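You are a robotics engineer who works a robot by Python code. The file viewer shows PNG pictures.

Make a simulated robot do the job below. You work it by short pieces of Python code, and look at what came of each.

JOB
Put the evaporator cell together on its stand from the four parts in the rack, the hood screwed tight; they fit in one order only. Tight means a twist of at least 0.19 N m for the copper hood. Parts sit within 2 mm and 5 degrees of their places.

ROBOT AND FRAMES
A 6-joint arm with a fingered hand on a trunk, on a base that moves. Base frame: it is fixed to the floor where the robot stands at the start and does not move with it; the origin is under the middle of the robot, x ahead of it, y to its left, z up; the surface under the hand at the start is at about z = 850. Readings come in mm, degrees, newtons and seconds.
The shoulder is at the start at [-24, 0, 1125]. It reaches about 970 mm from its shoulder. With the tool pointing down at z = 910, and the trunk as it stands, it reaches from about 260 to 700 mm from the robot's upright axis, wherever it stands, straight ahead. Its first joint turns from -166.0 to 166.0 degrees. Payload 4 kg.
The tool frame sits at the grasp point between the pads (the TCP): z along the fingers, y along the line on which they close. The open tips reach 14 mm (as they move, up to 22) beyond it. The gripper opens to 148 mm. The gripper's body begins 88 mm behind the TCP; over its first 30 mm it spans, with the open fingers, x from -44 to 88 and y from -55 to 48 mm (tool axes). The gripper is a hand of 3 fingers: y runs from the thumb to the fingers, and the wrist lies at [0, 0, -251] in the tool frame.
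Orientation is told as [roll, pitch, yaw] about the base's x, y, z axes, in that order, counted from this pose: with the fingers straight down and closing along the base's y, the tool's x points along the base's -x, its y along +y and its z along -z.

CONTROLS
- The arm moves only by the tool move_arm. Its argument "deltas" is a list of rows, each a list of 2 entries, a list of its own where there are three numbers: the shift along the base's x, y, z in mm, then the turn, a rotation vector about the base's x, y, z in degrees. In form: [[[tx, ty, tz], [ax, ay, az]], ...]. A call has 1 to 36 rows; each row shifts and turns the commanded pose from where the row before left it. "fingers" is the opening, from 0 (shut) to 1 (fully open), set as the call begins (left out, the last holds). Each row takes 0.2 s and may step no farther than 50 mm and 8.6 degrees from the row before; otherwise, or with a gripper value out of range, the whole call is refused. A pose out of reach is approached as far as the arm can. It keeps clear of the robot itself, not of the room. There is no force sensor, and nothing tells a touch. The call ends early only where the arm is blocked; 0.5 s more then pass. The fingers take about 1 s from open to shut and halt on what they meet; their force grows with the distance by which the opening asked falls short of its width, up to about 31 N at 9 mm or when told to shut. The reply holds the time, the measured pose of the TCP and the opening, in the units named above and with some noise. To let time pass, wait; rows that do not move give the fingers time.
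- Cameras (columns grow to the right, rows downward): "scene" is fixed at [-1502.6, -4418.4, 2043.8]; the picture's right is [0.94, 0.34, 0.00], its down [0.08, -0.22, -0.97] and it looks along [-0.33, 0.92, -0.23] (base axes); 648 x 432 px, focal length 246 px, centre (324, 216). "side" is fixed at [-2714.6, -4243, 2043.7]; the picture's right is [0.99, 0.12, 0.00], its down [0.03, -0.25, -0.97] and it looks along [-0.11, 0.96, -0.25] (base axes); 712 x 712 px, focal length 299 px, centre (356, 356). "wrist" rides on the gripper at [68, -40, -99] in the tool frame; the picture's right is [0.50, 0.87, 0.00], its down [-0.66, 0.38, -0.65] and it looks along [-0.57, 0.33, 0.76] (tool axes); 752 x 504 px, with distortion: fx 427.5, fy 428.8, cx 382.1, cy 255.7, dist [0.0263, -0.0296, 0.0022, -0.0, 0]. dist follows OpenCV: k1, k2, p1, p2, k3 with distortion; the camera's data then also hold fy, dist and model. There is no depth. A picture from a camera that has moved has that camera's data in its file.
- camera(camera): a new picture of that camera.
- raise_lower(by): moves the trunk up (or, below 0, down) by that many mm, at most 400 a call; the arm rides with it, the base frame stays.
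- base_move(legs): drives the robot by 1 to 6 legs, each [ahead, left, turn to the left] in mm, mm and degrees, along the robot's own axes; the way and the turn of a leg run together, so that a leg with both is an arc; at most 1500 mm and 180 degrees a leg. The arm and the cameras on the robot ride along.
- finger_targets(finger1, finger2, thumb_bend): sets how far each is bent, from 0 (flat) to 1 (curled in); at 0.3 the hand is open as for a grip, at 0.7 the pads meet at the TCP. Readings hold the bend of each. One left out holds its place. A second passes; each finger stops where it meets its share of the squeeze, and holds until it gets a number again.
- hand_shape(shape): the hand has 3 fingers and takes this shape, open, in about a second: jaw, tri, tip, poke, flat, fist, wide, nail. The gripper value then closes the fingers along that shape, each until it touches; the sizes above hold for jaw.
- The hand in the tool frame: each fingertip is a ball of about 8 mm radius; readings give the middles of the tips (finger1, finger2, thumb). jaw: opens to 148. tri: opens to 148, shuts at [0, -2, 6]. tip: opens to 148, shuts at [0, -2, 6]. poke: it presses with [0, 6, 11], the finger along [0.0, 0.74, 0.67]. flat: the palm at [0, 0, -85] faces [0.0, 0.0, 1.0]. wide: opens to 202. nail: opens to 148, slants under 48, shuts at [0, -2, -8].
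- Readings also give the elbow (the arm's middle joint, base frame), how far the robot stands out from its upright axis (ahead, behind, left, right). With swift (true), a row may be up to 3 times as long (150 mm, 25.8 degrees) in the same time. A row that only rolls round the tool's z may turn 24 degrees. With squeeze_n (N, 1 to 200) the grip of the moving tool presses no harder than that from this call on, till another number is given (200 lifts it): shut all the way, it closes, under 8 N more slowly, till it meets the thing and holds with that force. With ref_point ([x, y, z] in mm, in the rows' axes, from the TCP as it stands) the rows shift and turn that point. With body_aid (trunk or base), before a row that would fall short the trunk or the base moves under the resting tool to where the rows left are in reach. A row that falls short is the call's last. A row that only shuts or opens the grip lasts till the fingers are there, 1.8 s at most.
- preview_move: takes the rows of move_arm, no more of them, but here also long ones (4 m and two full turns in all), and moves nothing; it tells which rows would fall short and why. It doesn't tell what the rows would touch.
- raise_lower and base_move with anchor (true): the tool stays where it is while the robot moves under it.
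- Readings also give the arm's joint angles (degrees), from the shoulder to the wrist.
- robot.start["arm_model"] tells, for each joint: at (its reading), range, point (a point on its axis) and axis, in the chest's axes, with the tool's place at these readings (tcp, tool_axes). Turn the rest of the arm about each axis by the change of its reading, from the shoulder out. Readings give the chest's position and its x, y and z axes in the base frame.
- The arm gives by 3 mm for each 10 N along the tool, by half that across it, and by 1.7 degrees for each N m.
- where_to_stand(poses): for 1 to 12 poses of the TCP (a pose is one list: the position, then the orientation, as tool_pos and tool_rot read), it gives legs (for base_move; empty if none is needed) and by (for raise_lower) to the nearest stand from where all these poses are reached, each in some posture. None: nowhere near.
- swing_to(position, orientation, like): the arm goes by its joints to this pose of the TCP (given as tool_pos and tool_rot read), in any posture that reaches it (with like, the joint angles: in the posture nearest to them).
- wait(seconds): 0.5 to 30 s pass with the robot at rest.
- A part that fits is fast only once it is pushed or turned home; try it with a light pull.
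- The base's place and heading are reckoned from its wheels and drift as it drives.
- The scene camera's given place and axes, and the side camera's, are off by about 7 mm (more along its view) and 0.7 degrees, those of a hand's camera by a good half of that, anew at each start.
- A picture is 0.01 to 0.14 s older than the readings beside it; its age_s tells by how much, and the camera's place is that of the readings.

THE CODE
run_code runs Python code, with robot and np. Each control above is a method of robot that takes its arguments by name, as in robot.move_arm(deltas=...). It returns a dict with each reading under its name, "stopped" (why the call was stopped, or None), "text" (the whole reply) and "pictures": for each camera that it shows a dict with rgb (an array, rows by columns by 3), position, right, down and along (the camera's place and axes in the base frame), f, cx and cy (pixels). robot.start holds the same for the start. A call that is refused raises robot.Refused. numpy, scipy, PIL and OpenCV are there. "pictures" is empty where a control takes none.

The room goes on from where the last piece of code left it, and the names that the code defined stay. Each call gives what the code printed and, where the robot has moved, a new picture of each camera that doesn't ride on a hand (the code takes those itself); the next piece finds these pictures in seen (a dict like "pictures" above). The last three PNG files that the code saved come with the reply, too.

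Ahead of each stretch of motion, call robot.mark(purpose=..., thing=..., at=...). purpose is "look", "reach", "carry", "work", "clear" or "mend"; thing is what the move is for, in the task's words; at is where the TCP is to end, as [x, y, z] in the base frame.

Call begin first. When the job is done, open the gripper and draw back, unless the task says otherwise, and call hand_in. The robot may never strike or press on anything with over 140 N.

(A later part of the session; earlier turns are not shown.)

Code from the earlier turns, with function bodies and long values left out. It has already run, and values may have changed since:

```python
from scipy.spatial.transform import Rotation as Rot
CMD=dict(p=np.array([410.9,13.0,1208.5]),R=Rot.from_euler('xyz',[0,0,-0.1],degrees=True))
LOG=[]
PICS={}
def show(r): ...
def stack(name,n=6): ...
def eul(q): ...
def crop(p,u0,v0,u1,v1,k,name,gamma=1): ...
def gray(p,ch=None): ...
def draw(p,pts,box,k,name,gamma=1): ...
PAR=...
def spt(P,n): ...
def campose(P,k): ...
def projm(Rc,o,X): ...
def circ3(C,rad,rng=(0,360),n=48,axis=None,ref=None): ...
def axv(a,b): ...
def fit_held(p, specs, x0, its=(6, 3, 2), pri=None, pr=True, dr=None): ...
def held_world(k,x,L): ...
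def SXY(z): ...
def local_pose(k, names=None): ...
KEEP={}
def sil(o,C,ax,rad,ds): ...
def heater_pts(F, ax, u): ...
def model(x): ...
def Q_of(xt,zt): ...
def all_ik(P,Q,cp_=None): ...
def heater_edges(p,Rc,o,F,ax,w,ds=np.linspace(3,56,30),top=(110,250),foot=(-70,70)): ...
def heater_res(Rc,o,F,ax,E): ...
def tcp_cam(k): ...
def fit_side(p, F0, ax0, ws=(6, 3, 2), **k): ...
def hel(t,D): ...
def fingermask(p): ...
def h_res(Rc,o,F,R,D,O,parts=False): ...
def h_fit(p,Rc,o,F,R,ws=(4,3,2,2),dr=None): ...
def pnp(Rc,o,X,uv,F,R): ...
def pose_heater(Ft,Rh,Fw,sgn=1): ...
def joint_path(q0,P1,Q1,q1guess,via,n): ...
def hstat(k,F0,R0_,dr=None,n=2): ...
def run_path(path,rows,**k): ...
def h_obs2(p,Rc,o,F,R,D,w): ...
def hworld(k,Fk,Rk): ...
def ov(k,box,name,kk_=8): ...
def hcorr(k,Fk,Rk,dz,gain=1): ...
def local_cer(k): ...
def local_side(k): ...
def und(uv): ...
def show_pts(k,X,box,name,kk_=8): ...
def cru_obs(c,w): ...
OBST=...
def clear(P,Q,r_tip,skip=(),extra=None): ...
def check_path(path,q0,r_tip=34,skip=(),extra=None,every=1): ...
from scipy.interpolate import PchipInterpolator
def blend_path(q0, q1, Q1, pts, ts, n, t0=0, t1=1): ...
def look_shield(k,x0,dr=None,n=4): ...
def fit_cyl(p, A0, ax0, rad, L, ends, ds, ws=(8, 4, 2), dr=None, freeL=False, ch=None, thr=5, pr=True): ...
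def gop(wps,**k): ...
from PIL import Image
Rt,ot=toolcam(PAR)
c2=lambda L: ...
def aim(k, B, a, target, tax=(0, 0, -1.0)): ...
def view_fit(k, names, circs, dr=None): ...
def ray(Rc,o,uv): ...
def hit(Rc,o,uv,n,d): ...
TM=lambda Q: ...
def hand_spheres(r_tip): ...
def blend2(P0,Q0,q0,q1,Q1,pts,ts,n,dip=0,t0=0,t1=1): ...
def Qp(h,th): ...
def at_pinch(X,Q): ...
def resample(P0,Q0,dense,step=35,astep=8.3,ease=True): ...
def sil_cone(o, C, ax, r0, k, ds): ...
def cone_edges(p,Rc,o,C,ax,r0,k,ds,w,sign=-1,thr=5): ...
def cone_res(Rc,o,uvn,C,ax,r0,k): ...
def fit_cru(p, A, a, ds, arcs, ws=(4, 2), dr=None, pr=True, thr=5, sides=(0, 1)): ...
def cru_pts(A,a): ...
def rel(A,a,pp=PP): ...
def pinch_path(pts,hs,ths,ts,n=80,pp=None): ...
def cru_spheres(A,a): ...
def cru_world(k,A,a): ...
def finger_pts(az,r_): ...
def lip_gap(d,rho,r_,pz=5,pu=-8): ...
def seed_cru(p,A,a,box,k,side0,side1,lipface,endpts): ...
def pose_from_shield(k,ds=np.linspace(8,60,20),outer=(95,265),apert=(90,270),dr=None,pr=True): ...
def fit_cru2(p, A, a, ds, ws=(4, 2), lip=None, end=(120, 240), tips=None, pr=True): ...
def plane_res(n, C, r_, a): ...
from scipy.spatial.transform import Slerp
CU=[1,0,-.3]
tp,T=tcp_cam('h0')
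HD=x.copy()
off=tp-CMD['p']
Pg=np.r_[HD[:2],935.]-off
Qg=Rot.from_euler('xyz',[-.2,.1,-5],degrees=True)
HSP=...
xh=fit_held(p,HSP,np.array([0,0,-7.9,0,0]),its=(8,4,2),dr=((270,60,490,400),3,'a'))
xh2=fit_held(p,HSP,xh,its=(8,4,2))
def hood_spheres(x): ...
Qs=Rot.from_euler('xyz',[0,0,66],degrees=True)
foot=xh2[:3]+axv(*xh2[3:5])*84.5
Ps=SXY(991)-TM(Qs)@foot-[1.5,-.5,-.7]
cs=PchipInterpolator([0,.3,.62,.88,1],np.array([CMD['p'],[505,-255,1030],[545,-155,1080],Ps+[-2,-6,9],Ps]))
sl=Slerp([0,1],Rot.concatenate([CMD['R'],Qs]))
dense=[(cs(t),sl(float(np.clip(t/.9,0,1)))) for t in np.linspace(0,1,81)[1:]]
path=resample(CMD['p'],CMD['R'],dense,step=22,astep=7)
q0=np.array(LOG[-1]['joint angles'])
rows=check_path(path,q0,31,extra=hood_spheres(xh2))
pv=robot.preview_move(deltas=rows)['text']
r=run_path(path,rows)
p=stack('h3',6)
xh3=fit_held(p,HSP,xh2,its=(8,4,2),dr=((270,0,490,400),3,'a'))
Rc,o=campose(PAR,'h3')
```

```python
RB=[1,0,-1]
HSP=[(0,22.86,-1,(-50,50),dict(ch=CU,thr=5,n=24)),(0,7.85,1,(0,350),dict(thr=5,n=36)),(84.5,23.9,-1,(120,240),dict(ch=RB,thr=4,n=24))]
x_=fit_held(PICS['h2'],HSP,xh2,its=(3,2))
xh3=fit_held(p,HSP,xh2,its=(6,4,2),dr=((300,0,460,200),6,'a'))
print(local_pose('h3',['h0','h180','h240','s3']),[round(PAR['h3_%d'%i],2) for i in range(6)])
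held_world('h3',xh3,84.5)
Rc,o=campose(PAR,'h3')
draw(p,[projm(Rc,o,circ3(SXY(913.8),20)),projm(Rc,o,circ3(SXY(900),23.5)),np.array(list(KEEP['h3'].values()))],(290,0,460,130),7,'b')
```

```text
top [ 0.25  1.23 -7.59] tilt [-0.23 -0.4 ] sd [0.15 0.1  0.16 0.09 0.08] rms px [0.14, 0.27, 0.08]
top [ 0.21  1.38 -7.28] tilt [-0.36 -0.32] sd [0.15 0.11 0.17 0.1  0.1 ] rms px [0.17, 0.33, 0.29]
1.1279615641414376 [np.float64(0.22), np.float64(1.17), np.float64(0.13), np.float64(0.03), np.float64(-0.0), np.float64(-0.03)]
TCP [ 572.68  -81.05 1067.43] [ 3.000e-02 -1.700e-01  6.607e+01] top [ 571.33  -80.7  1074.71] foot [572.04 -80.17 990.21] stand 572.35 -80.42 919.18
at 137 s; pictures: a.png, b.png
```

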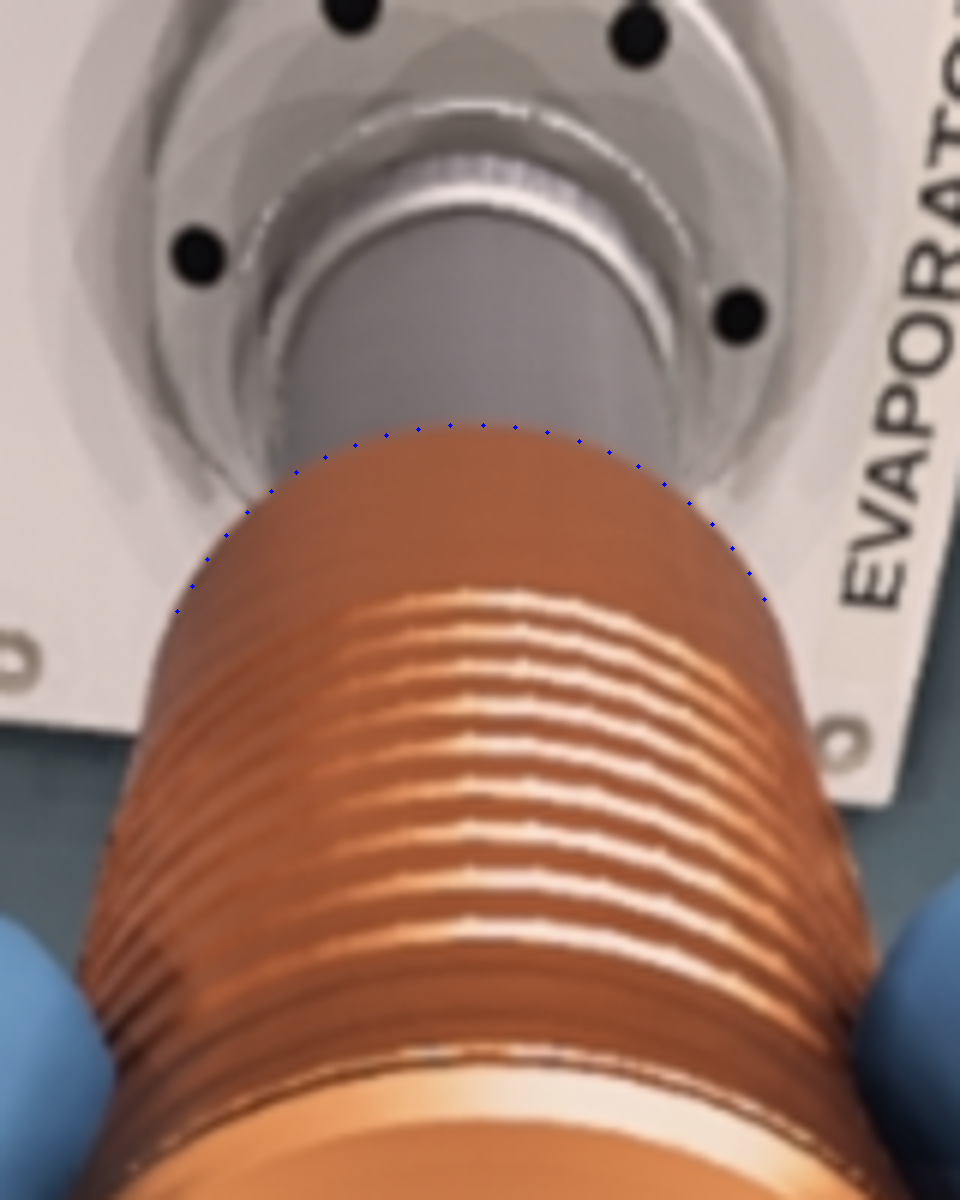

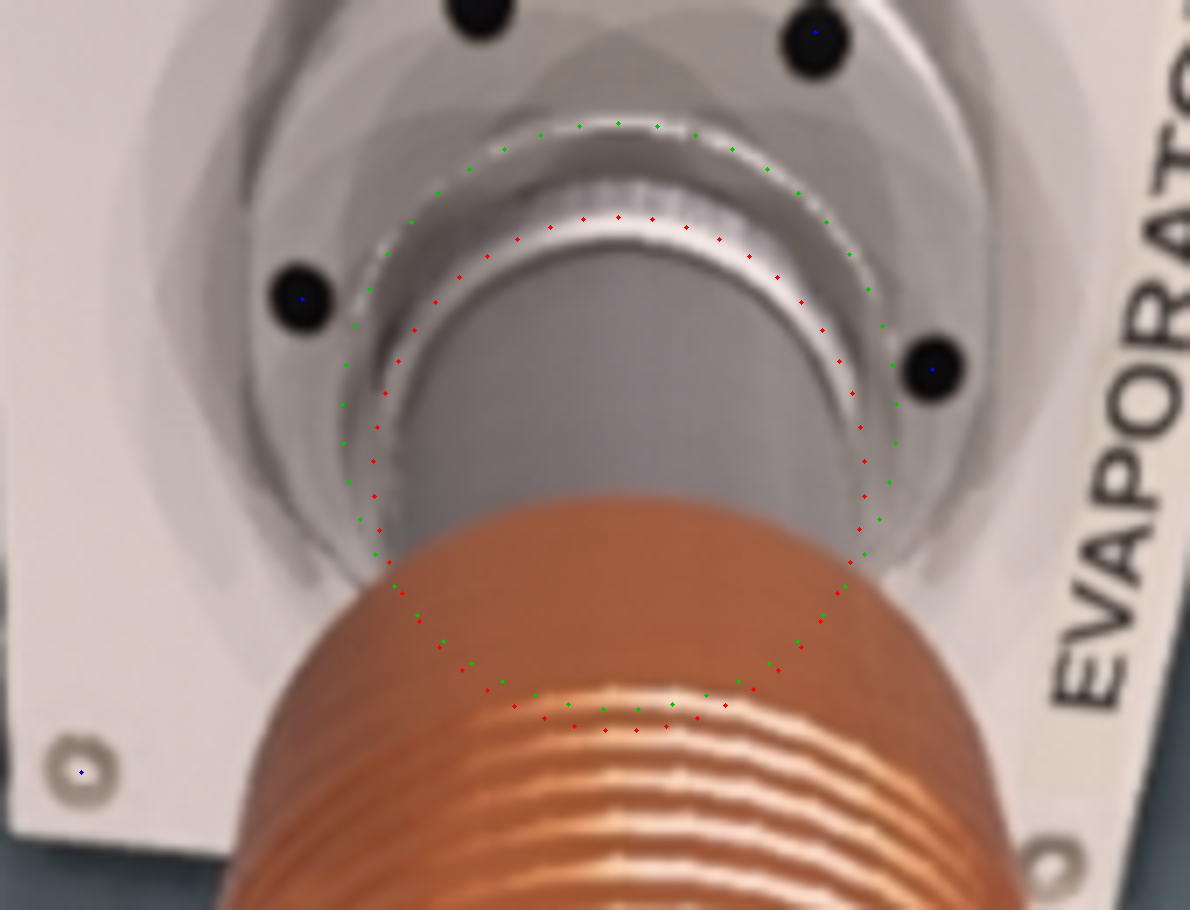

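```python
a3_=axv(*xh3[3:5]);Pa,Qa=aim('h3',xh3[:3]+a3_*84.5,a3_,SXY(984.))
print(Pa-CMD['p'],eul(Qa))
r=gop([(Pa,Qa),(Pa-[0,0,14],None)],step=7,astep=2)
p=stack('h4',4)
xh4=fit_held(p,HSP,xh3,its=(6,4,2))
print(local_pose('h4',['h0','h180','h240','h300','s3']),[round(PAR['h4_%d'%i],2) for i in range(6)])
tp,T,top,foot=held_world('h4',xh4,84.5)
if abs(xh4[2]-xh3[2])<1 and np.linalg.norm((foot-SXY(0))[:2])<1.5:
    a4_=axv(*xh4[3:5]);Pa,Qa=aim('h4',xh4[:3]+a4_*84.5,a4_,SXY(917.5))
    r=gop([(Pa,Qa)],step=12,astep=2)
    p=stack('h5',6)
    xh5=fit_held(p,HSP,xh4,its=(6,4,2),dr=((290,0,470,200),6,'a'))
    print(local_pose('h5',['h0','h180','h240','h300']),[round(PAR['h5_%d'%i],2) for i in range(6)])
    held_world('h5',xh5,84.5)
```

```text
[ 0.95865049  0.23356338 -6.21775887] [ 0.29177404  0.52892342 66.00134676]
t 138.2 pos [572.4, -81.2, 1046.4] rot [0.5, 0.6, 66.0] w 42.6 stop None | cmd [ 572.4  -80.1 1048.4] [ 0.3  0.5 66. ]
   tips [[26.7, 15.2, 5.6], [-24.5, 14.9, 5.0], [0.4, -27.8, 6.9]] q [7.8, 32.5, 0.0, 71.3, 0.6, 69.3, -164.0] base [4.5, 1.5, -0.1]
pos sd [0. 0. 0.] dir sd [0. 0. 0.]
[ 585.2 -157.8 1146.2] taken
top [ 0.32  1.27 -7.28] tilt [-0.4 -0.3] sd [0.15 0.11 0.17 0.09 0.09] rms px [0.17, 0.28, 0.21]
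0.11132119587644085 [np.float64(-1.1), np.float64(-0.6), np.float64(-0.16), np.float64(-0.01), np.float64(0.03), np.float64(0.04)]
TCP [ 573.9   -81.18 1046.91] [ 0.42  0.69 66.03] top [ 572.7  -80.9 1054.2] foot [572.36 -81.21 969.7 ] stand 572.35 -80.42 919.18
t 139.9 pos [573.7, -80.1, 995.5] rot [0.1, 0.3, 66.1] w 42.6 stop None | cmd [572.1 -79.5 996.2] [ 0.2  0.2 66. ]
   tips [[26.7, 15.2, 5.6], [-24.5, 14.9, 5.0], [0.4, -27.8, 6.9]] q [7.8, 35.0, 0.0, 75.6, 0.9, 62.1, -164.2] base [4.5, 1.5, -0.1]
pos sd [0. 0. 0.] dir sd [0. 0. 0.]
[ 582.5 -158.  1095.1] taken
top [ 0.21  1.31 -7.18] tilt [-0.34 -0.31] sd [0.15 0.1  0.16 0.09 0.09] rms px [0.14, 0.44, 0.16]
0.19015985917979067 [np.float64(0.29), np.float64(0.11), np.float64(-0.24), np.float64(-0.0), np.float64(-0.0), np.float64(-0.03)]
TCP [573.67 -80.53 995.74] [-0.09  0.37 65.99] top [ 572.4   -80.14 1002.92] foot [572.92 -80.44 918.42] stand 572.35 -80.42 919.18
at 140 s; pictures: scene, side, a.png
```

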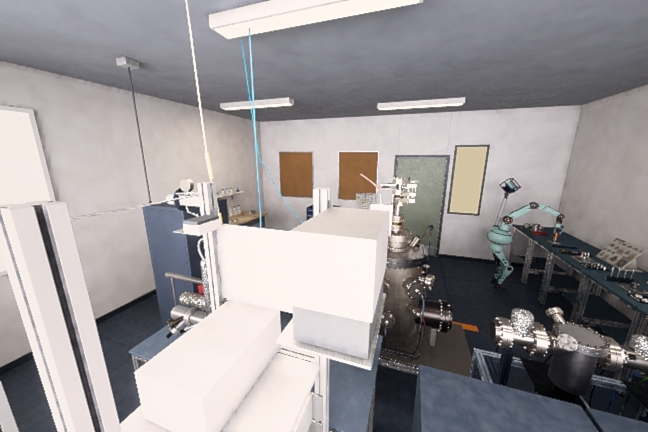

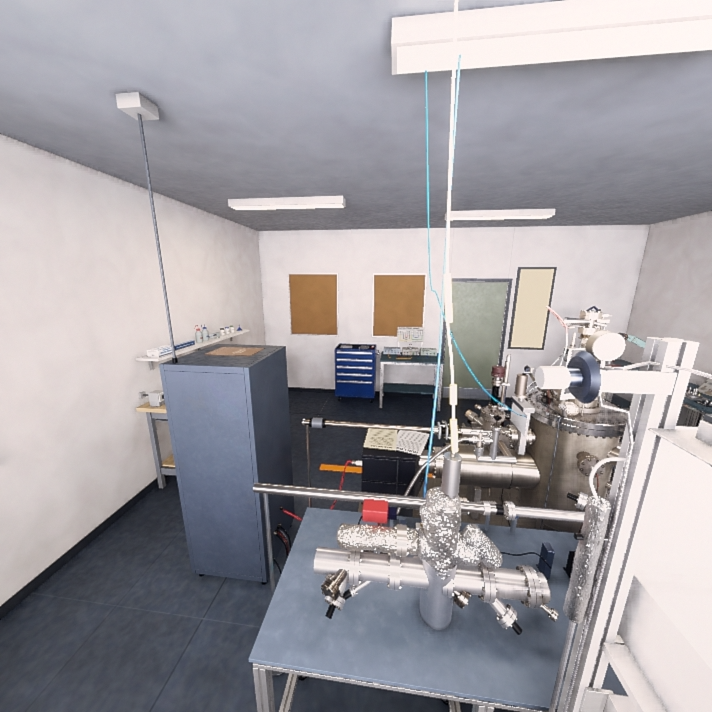

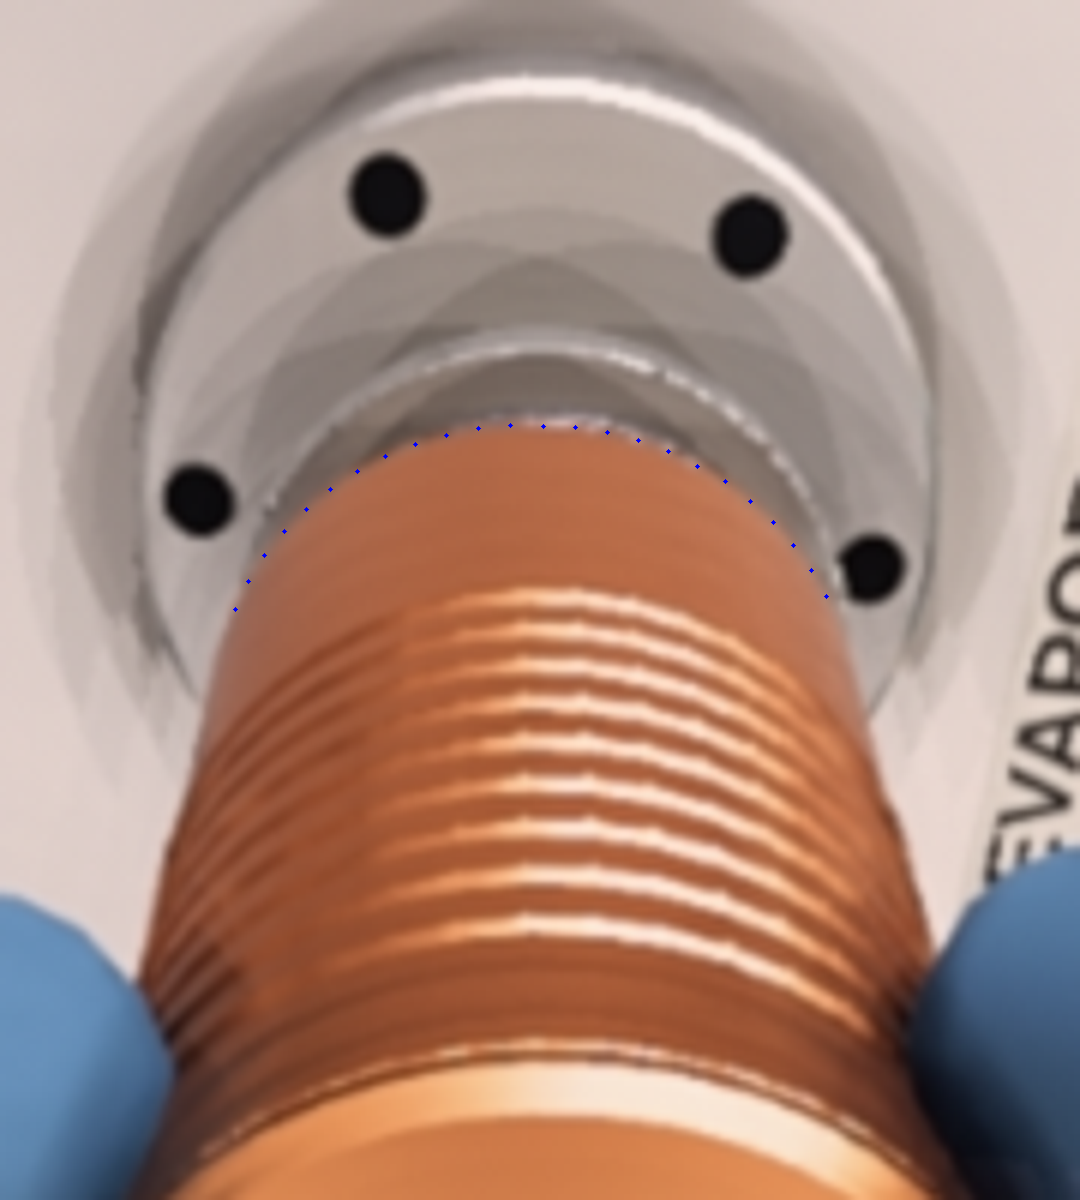

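```python
XH=[xh5]
def hood_state(k,dr=None,n=6):
    import io,contextlib
    with contextlib.redirect_stdout(io.StringIO()):
        p=stack(k,n);x=fit_held(p,HSP,XH[-1],its=(7,4,2),dr=dr)
        Rc,o=campose(PAR,k);az=np.degrees(np.arctan2(o[1]-PAR['sy'],o[0]-PAR['sx']))
        names=['h%d'%a for a in range(0,360,60) if abs((a-az+180)%360-180)<75]
        e=local_pose(k,names);tp,T,top,foot=held_world(k,x,84.5)
    XH.append(x);dq=np.degrees(Rot.from_matrix(T@TM(CMD['R']).T).as_rotvec())
    print(k,'in hand',x.round(2),'| top',top.round(2),'foot',foot.round(2),'| tcp-cmd',(tp-CMD['p']).round(2),'rot',dq.round(2),'holes',len(names),round(e,2))
    return tp,T,top,foot
a5_=axv(*xh5[3:5]);Pa,Qa=aim('h5',xh5[:3]+a5_*84.5,a5_,SXY(915.))
r=gop([(Pa,Qa),(Pa-[0,0,5],None)],step=3,astep=2)
tp,T,top,foot=hood_state('h6',dr=((290,0,470,200),6,'a'))
```

```text
t 141.0 pos [572.9, -80.2, 986.8] rot [0.8, 0.3, 66.2] w 42.7 stop None | cmd [572.  -79.8 987.8] [ 0.6  0.2 66. ]
   tips [[26.5, 15.8, 5.3], [-24.5, 14.9, 5.0], [0.4, -27.8, 6.9]] q [7.8, 35.9, 0.0, 75.4, 1.1, 62.0, -164.4] base [4.5, 1.5, -0.1]
h6 in hand [ 0.23  1.44 -7.27 -0.4  -0.83] | top [571.92 -80.6  994.5 ] foot [571.99 -80.49 910.  ] | tcp-cmd [ 1.24 -1.17 -0.57] rot [-0.    0.26 -0.  ] holes 2 0.12
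at 141 s; pictures: scene, side, a.png
```

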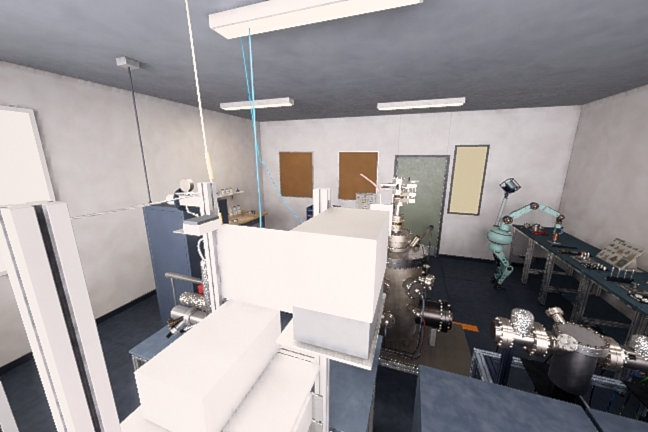

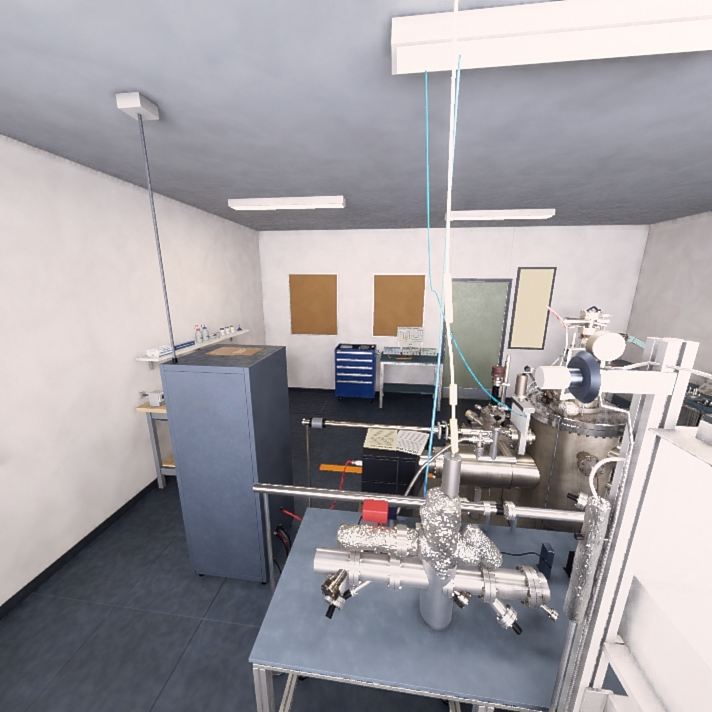

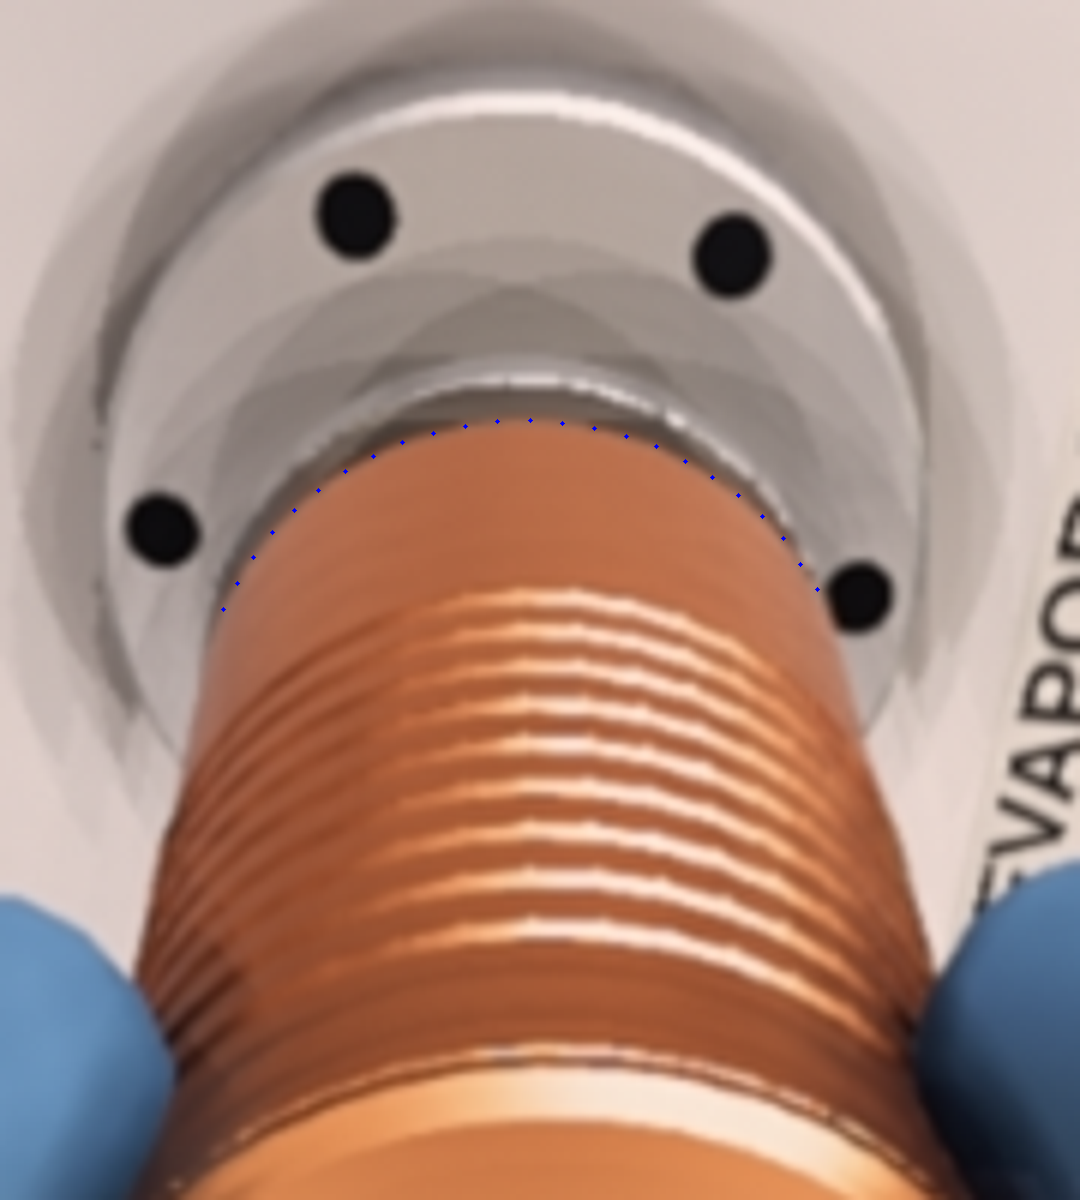

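```python
r=gop([(CMD['p']+[0.2,0.1,-5],None)],step=2.5)
tp,T,top,foot=hood_state('h7')
if (tp-CMD['p'])[2]<0.3 and XH[-1][2]>-7.8:
    r=gop([(CMD['p']+[0,0,-4],None)],step=2)
    tp,T,top,foot=hood_state('h8')
crop(PICS[list(PICS)[-1]],290,0,470,310,4,'a')
```

```text
t 142.1 pos [573.6, -81.1, 983.3] rot [0.7, 0.2, 66.0] w 42.7 stop None | cmd [572.2 -79.7 982.8] [ 0.6  0.2 66. ]
   tips [[26.5, 15.8, 5.3], [-24.5, 14.9, 5.0], [0.4, -27.8, 6.9]] q [7.9, 36.1, 0.0, 75.7, 1.1, 61.4, -164.4] base [4.5, 1.5, -0.1]
h7 in hand [ 0.09  1.36 -7.46 -0.25 -0.82] | top [572.29 -80.47 990.98] foot [572.41 -80.66 906.48] | tcp-cmd [ 1.31 -1.24  0.73] rot [-0.07  0.16  0.04] holes 2 0.1
at 142 s; pictures: scene, side, a.png
```

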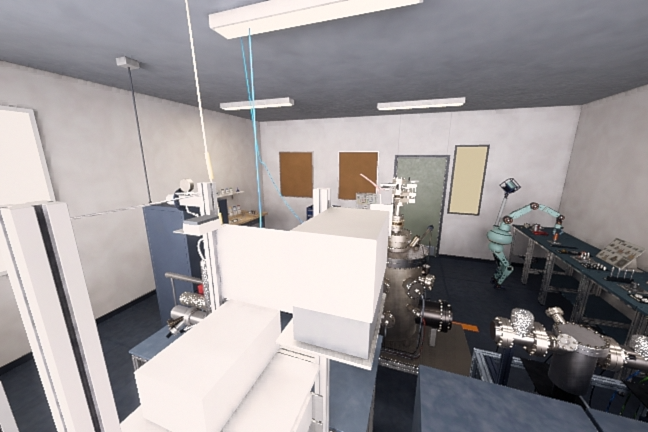

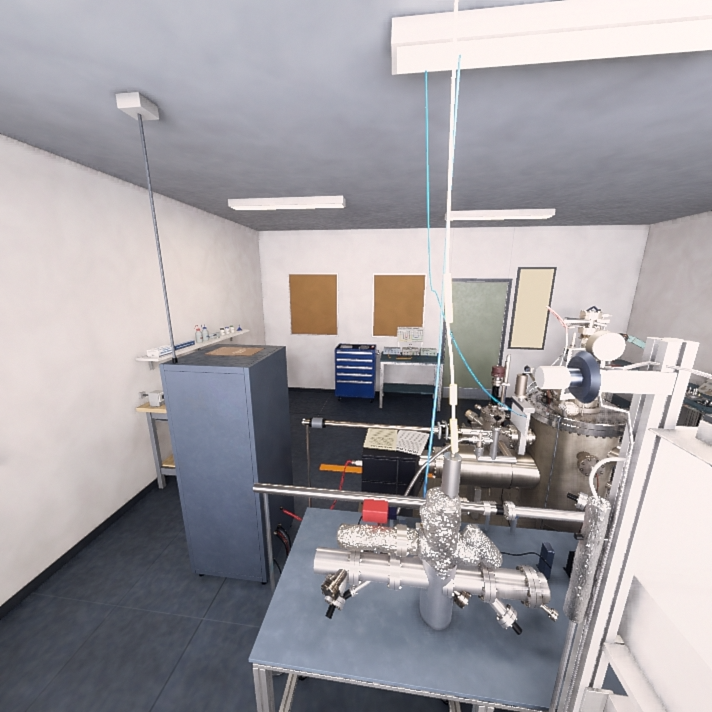

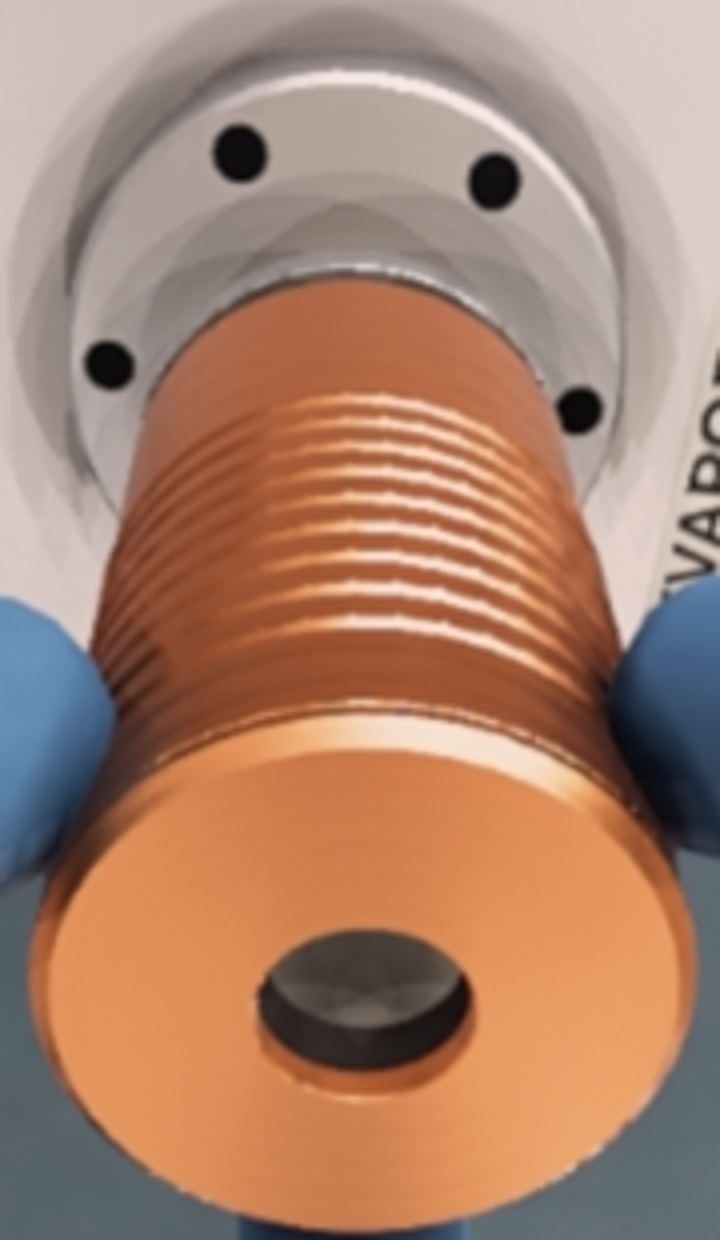

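```python
AX=np.array([571.05,-79.25,0])
def turn(deg,dz,per=8.4,ease=True,**k):
    # clockwise seen from above, about the cell's axis
    n=int(np.ceil(abs(deg)/per));w=np.ones(n+1 if ease else n)
    if ease:w[0]=w[-1]=.5
    s=np.cumsum(w)/w.sum();P0,Q0=CMD['p'].copy(),CMD['R'];path=[];rows=[];Pp,Qq=P0,Q0
    for f in s:
        R_=Rot.from_rotvec([0,0,-np.radians(deg*f)]);P=AX+R_.apply(P0-AX)+[0,0,dz*f];Q=R_*Q0
        rows.append([(P-Pp).round(3).tolist(),np.degrees((Q*Qq.inv()).as_rotvec()).round(3).tolist()]);Pp,Qq=P,Q;path.append((P,Q))
    return run_path(path,rows,**k)
robot.mark(purpose='work',thing='copper hood: screw on',at=(CMD['p']-[0,0,1.5]).round(1).tolist())
r=turn(120,-0.8)
tp,T,top,foot=hood_state('h9')
crop(PICS['h9'],290,0,470,310,4,'a')
```

```text
t 145.6 pos [570.3, -80.9, 981.5] rot [0.4, 0.1, -54.0] w 43.2 stop None | cmd [570.1 -80.  982. ] [  0.6   0.2 -54. ]
   tips [[26.4, 14.3, 4.5], [-24.5, 14.9, 5.0], [0.4, -27.8, 6.9]] q [8.1, 35.2, 0.0, 77.6, 1.6, 59.3, -44.8] base [4.5, 1.5, -0.1]
h9 in hand [-0.49  1.11 -7.63  0.07 -0.53] | top [572.24 -80.41 990.29] foot [572.21 -80.37 905.79] | tcp-cmd [ 1.01 -0.64  0.68] rot [-0.22 -0.1   0.04] holes 2 0.11
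at 146 s; pictures: scene, side, a.png
```

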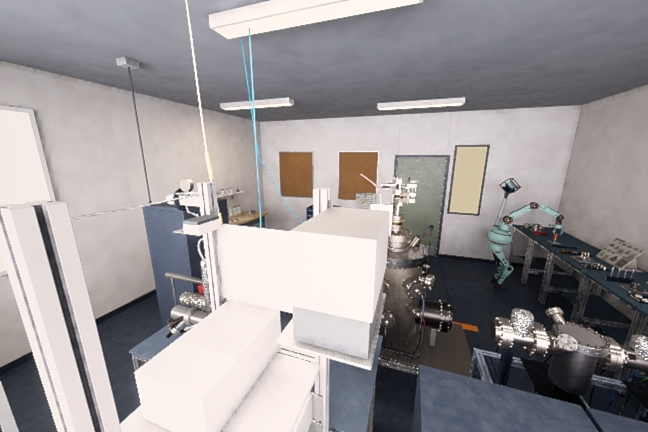

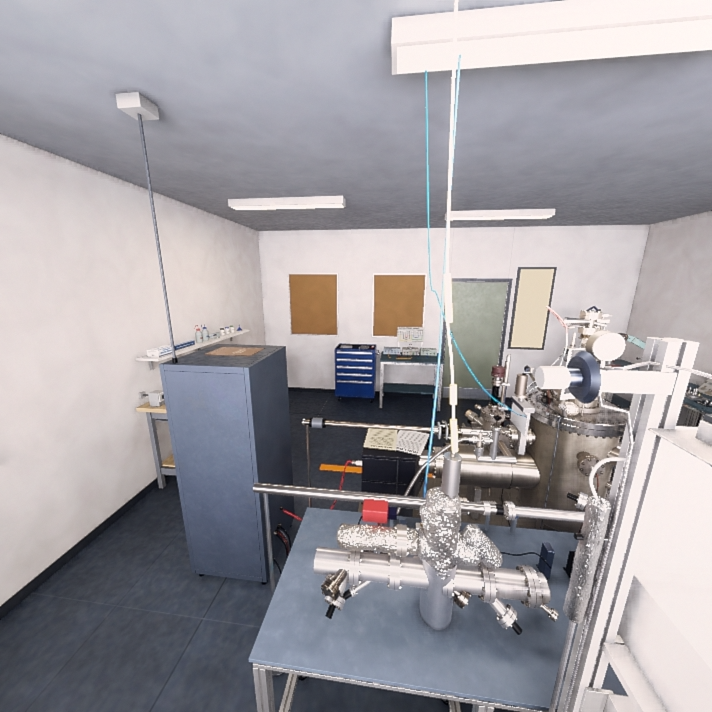

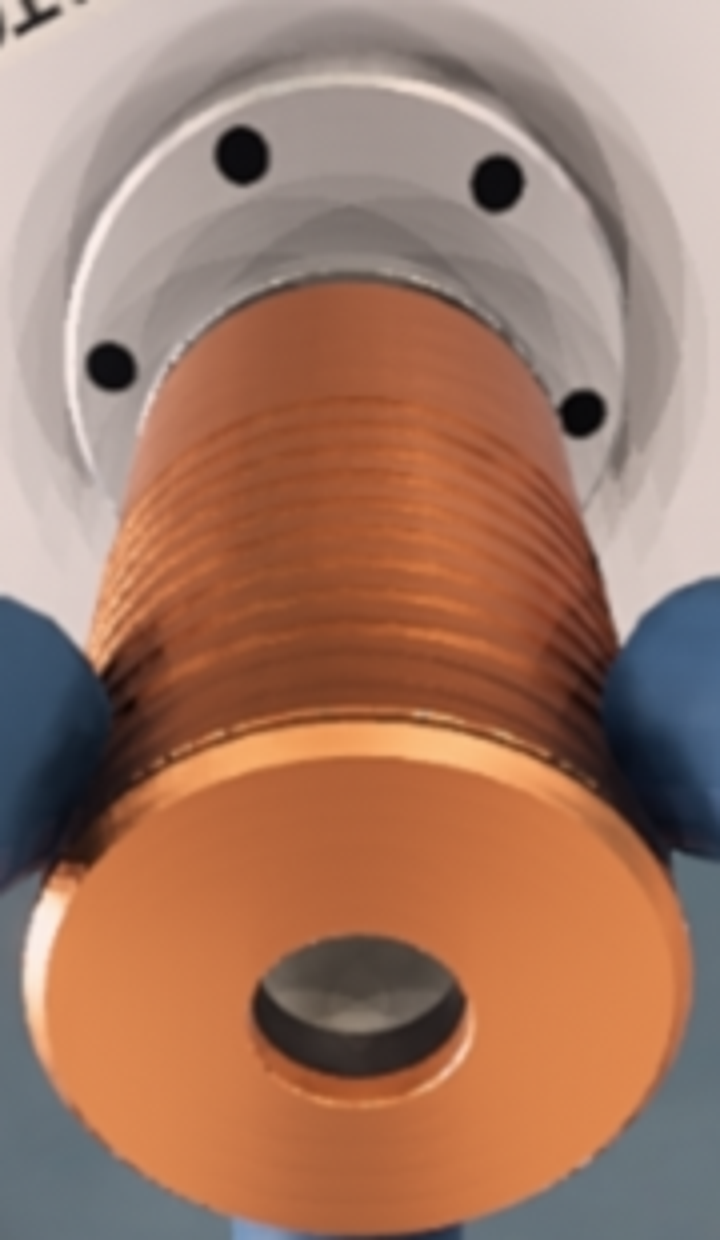

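```python
r=turn(208,-1.0);print(r["joints allow a turn about the tool's z of"])
tp,T,top,foot=hood_state('h10')
crop(PICS['h10'],290,0,470,310,4,'a')
```

```text
t 151.0 pos [573.5, -79.3, 980.5] rot [0.5, -0.1, 98.1] w 42.4 stop None | cmd [572.2 -79.  981. ] [ 0.6  0.2 98. ]
   tips [[26.1, 16.3, 5.4], [-24.5, 14.9, 5.0], [-0.2, -27.3, 6.3]] q [7.7, 36.1, 0.0, 76.0, 1.0, 60.9, 163.7] base [4.5, 1.5, -0.1]
[0.0, -330.0]
h10 in hand [ 0.25  1.84 -7.59  0.03 -0.61] | top [572.07 -80.38 989.01] foot [572.33 -80.52 904.51] | tcp-cmd [ 1.56 -0.85  0.43] rot [ 0.13 -0.11  0.24] holes 3 0.1
at 151 s; pictures: scene, side, a.png
```

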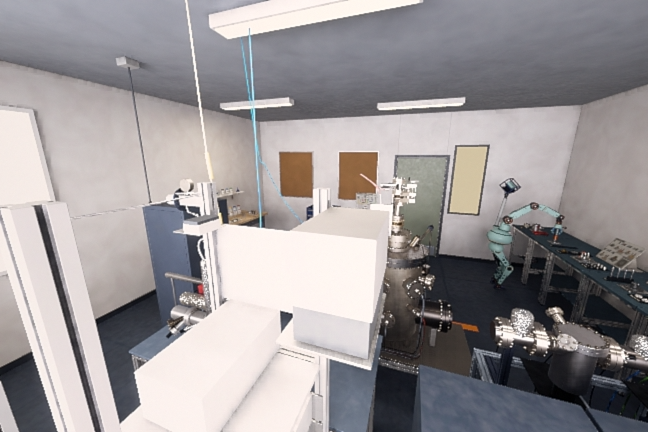

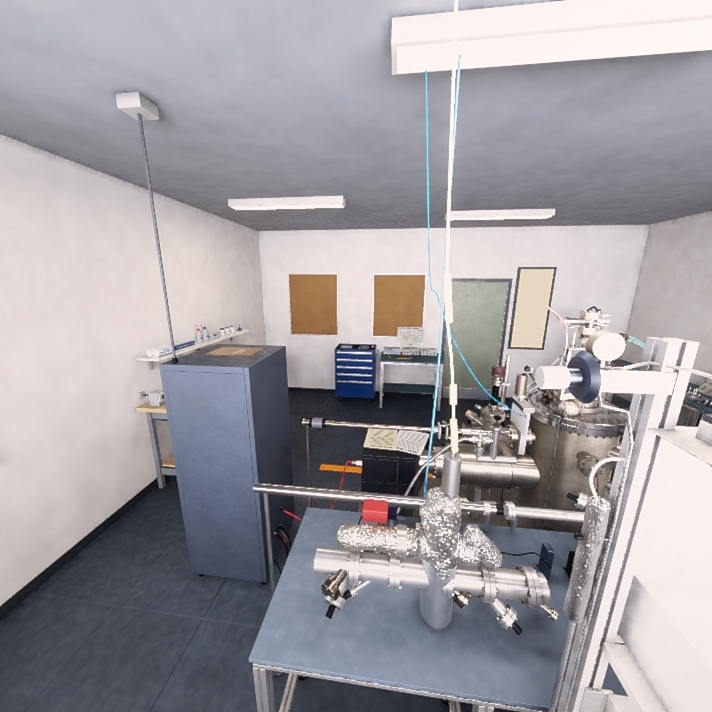

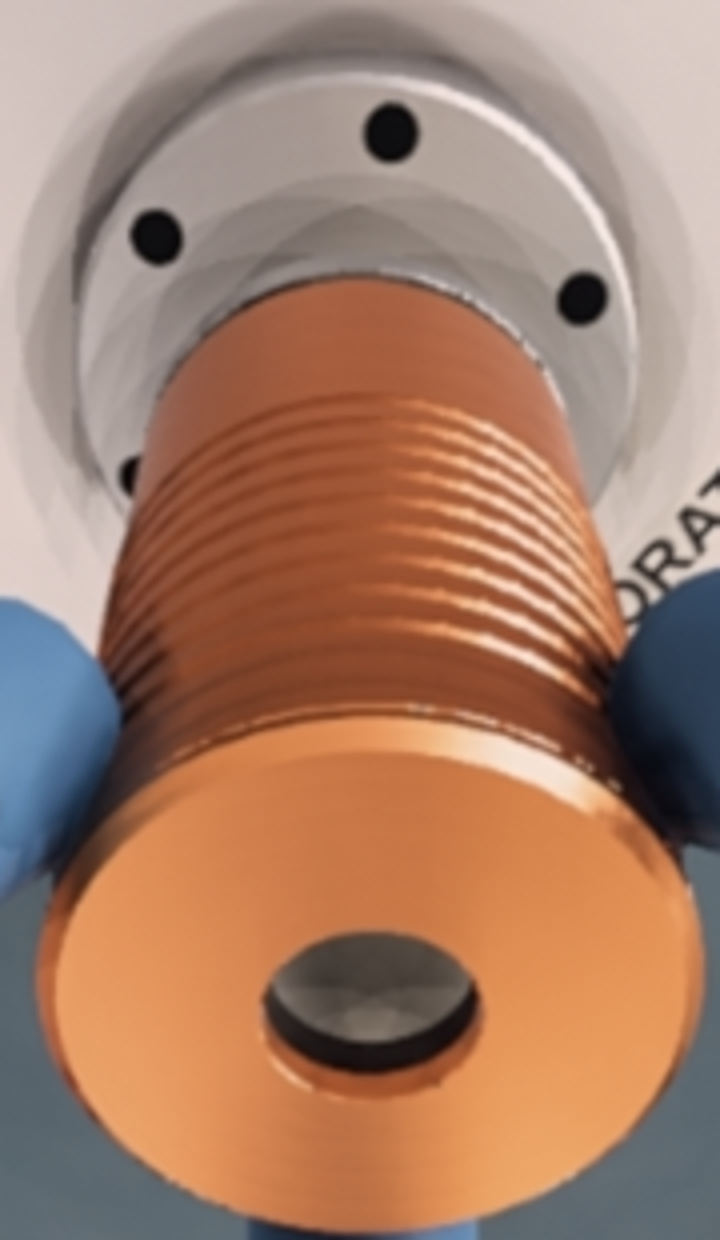

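```python
def roll_rows(deg,per,dz=0):
    n=int(np.ceil(abs(deg)/per));w=np.ones(n+1);w[0]=w[-1]=.5;w/=w.sum()
    return [[[0,0,round(dz*f,3)],[0,0,round(-deg*f,3)]] for f in w]
def do_rows(rows,**k):
    r=robot.move_arm(deltas=rows,**k)
    for t,a in rows: CMD['p']=CMD['p']+t;CMD['R']=Rot.from_rotvec(np.radians(a))*CMD['R']
    LOG.append(r);show(r);return r
Z=[[0,0,0],[0,0,0]]
AX=np.array([571.0,-79.5,0])
Ql_=Rot.from_euler('xyz',[0,0,98],degrees=True)
lev=[(np.r_[AX[:2],981.6]-CMD['p']).round(3).tolist(),np.degrees((Ql_*CMD['R'].inv()).as_rotvec()).round(4).tolist()]
robot.mark(purpose='work',thing='copper hood: wind the wrist back for the next stroke',at=[571,-79.5,981.6])
r=do_rows([Z,lev]+roll_rows(-327,23.5),fingers=0.44)
print(r["joints allow a turn about the tool's z of"])
tp,T,top,foot=hood_state('h11')
```

```text
t 155.5 pos [570.6, -80.2, 981.2] rot [0.1, 0.1, 65.2] w 66.2 stop None | cmd [571.  -79.5 981.6] [ 0.  0. 65.]
   tips [[34.6, 20.2, 5.8], [-34.8, 21.5, 6.1], [0.3, -41.4, 4.7]] q [7.9, 35.7, 0.0, 76.9, 1.2, 60.1, -163.6] base [4.5, 1.5, -0.1]
[330.0, -10.0]
h11 in hand [-0.43 -0.13 -7.81 -0.03 -0.22] | top [572.35 -80.42 989.51] foot [572.35 -80.65 905.01] | tcp-cmd [ 1.02 -1.26  0.1 ] rot [-0.09  0.21  0.2 ] holes 2 0.08
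at 155 s; pictures: scene, side
```

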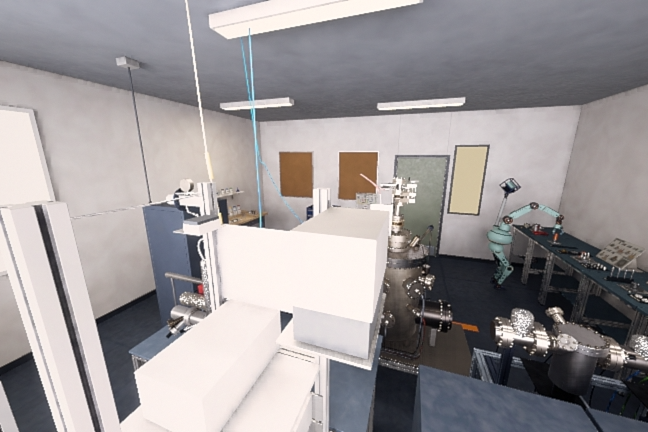

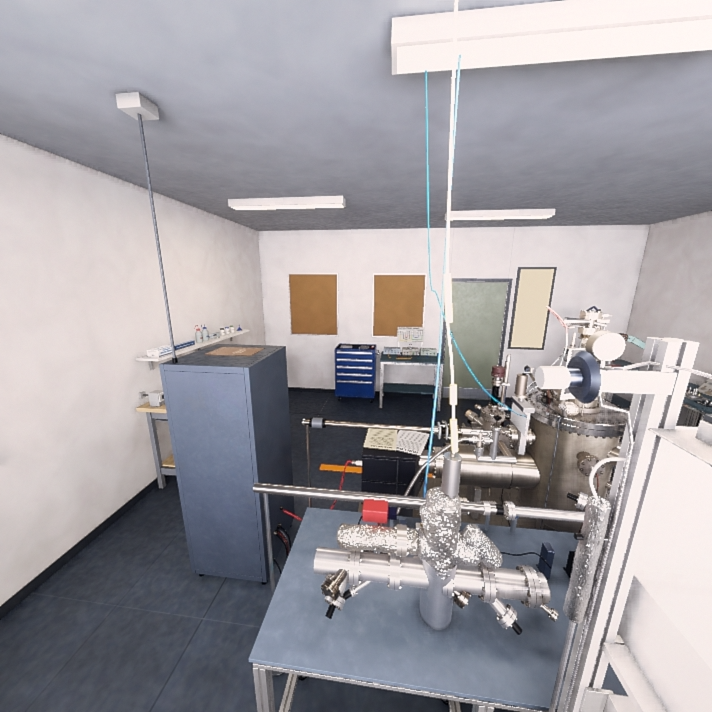

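```python
def gap(k,x):
    # depth of the crucible's mouth below the hood's top, seen through the hole
    p=PICS[k];a=axv(*x[3:5]);ds=np.arange(1.5,11,.02);g=gray(p,None)
    from scipy.ndimage import map_coordinates,gaussian_filter1d
    prof=[]
    for d in ds:
        U=projm(Rt,ot,circ3(x[:3]+a*d,7.0,(-20,20),9,a,x[:3]-ot));prof.append(map_coordinates(g,[U[:,1],U[:,0]],order=1).mean())
    gr=gaussian_filter1d(np.array(prof),8,order=1);return round(ds[np.argmax(gr*(ds>2.8))],2)
print([(k,gap(k,x)) for k,x in zip(['h7','h9','h10','h11'],XH[2:])])
robot.mark(purpose='work',thing='copper hood: screw on',at=[571,-79.5,979.6])
r=do_rows([Z],fingers=0.0)
try: r=do_rows(roll_rows(327,16,-2.0))
except robot.Refused as e:
    print('refused',e);r=do_rows([[[0,0,-1.5],[0,0,0]]]+roll_rows(327,16))
tp,T,top,foot=hood_state('h12');print(gap('h12',XH[-1]))
crop(PICS['h12'],290,0,470,310,4,'a')
```

```text
[('h7', np.float64(6.72)), ('h9', np.float64(6.7)), ('h10', np.float64(5.3)), ('h11', np.float64(5.42))]
t 157.2 pos [570.5, -80.3, 980.7] rot [0.1, 0.1, 65.0] w 45.7 stop None | cmd [571.  -79.5 981.6] [ 0.  0. 65.]
   tips [[24.2, 14.9, 4.7], [-25.1, 14.6, 5.1], [0.4, -29.2, 4.2]] q [7.9, 35.7, 0.0, 76.9, 1.2, 60.0, -163.4] base [4.5, 1.5, -0.1]
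t 162.0 pos [572.1, -80.7, 978.9] rot [0.2, -0.2, 97.8] w 45.1 stop None | cmd [571.  -79.5 979.6] [ 0.  0. 98.]
   tips [[24.2, 14.9, 4.7], [-25.1, 14.6, 5.1], [0.4, -29.2, 4.2]] q [8.0, 35.9, 0.0, 76.8, 1.4, 60.0, 163.6] base [4.5, 1.5, -0.1]
h12 in hand [-0.9  -0.04 -8.28  0.23 -0.26] | top [572.06 -80.36 987.44] foot [572.31 -80.38 902.94] | tcp-cmd [ 1.13 -1.74 -0.45] rot [ 0.18  0.12 -0.26] holes 3 0.06
3.92
at 162 s; pictures: scene, side, a.png
```

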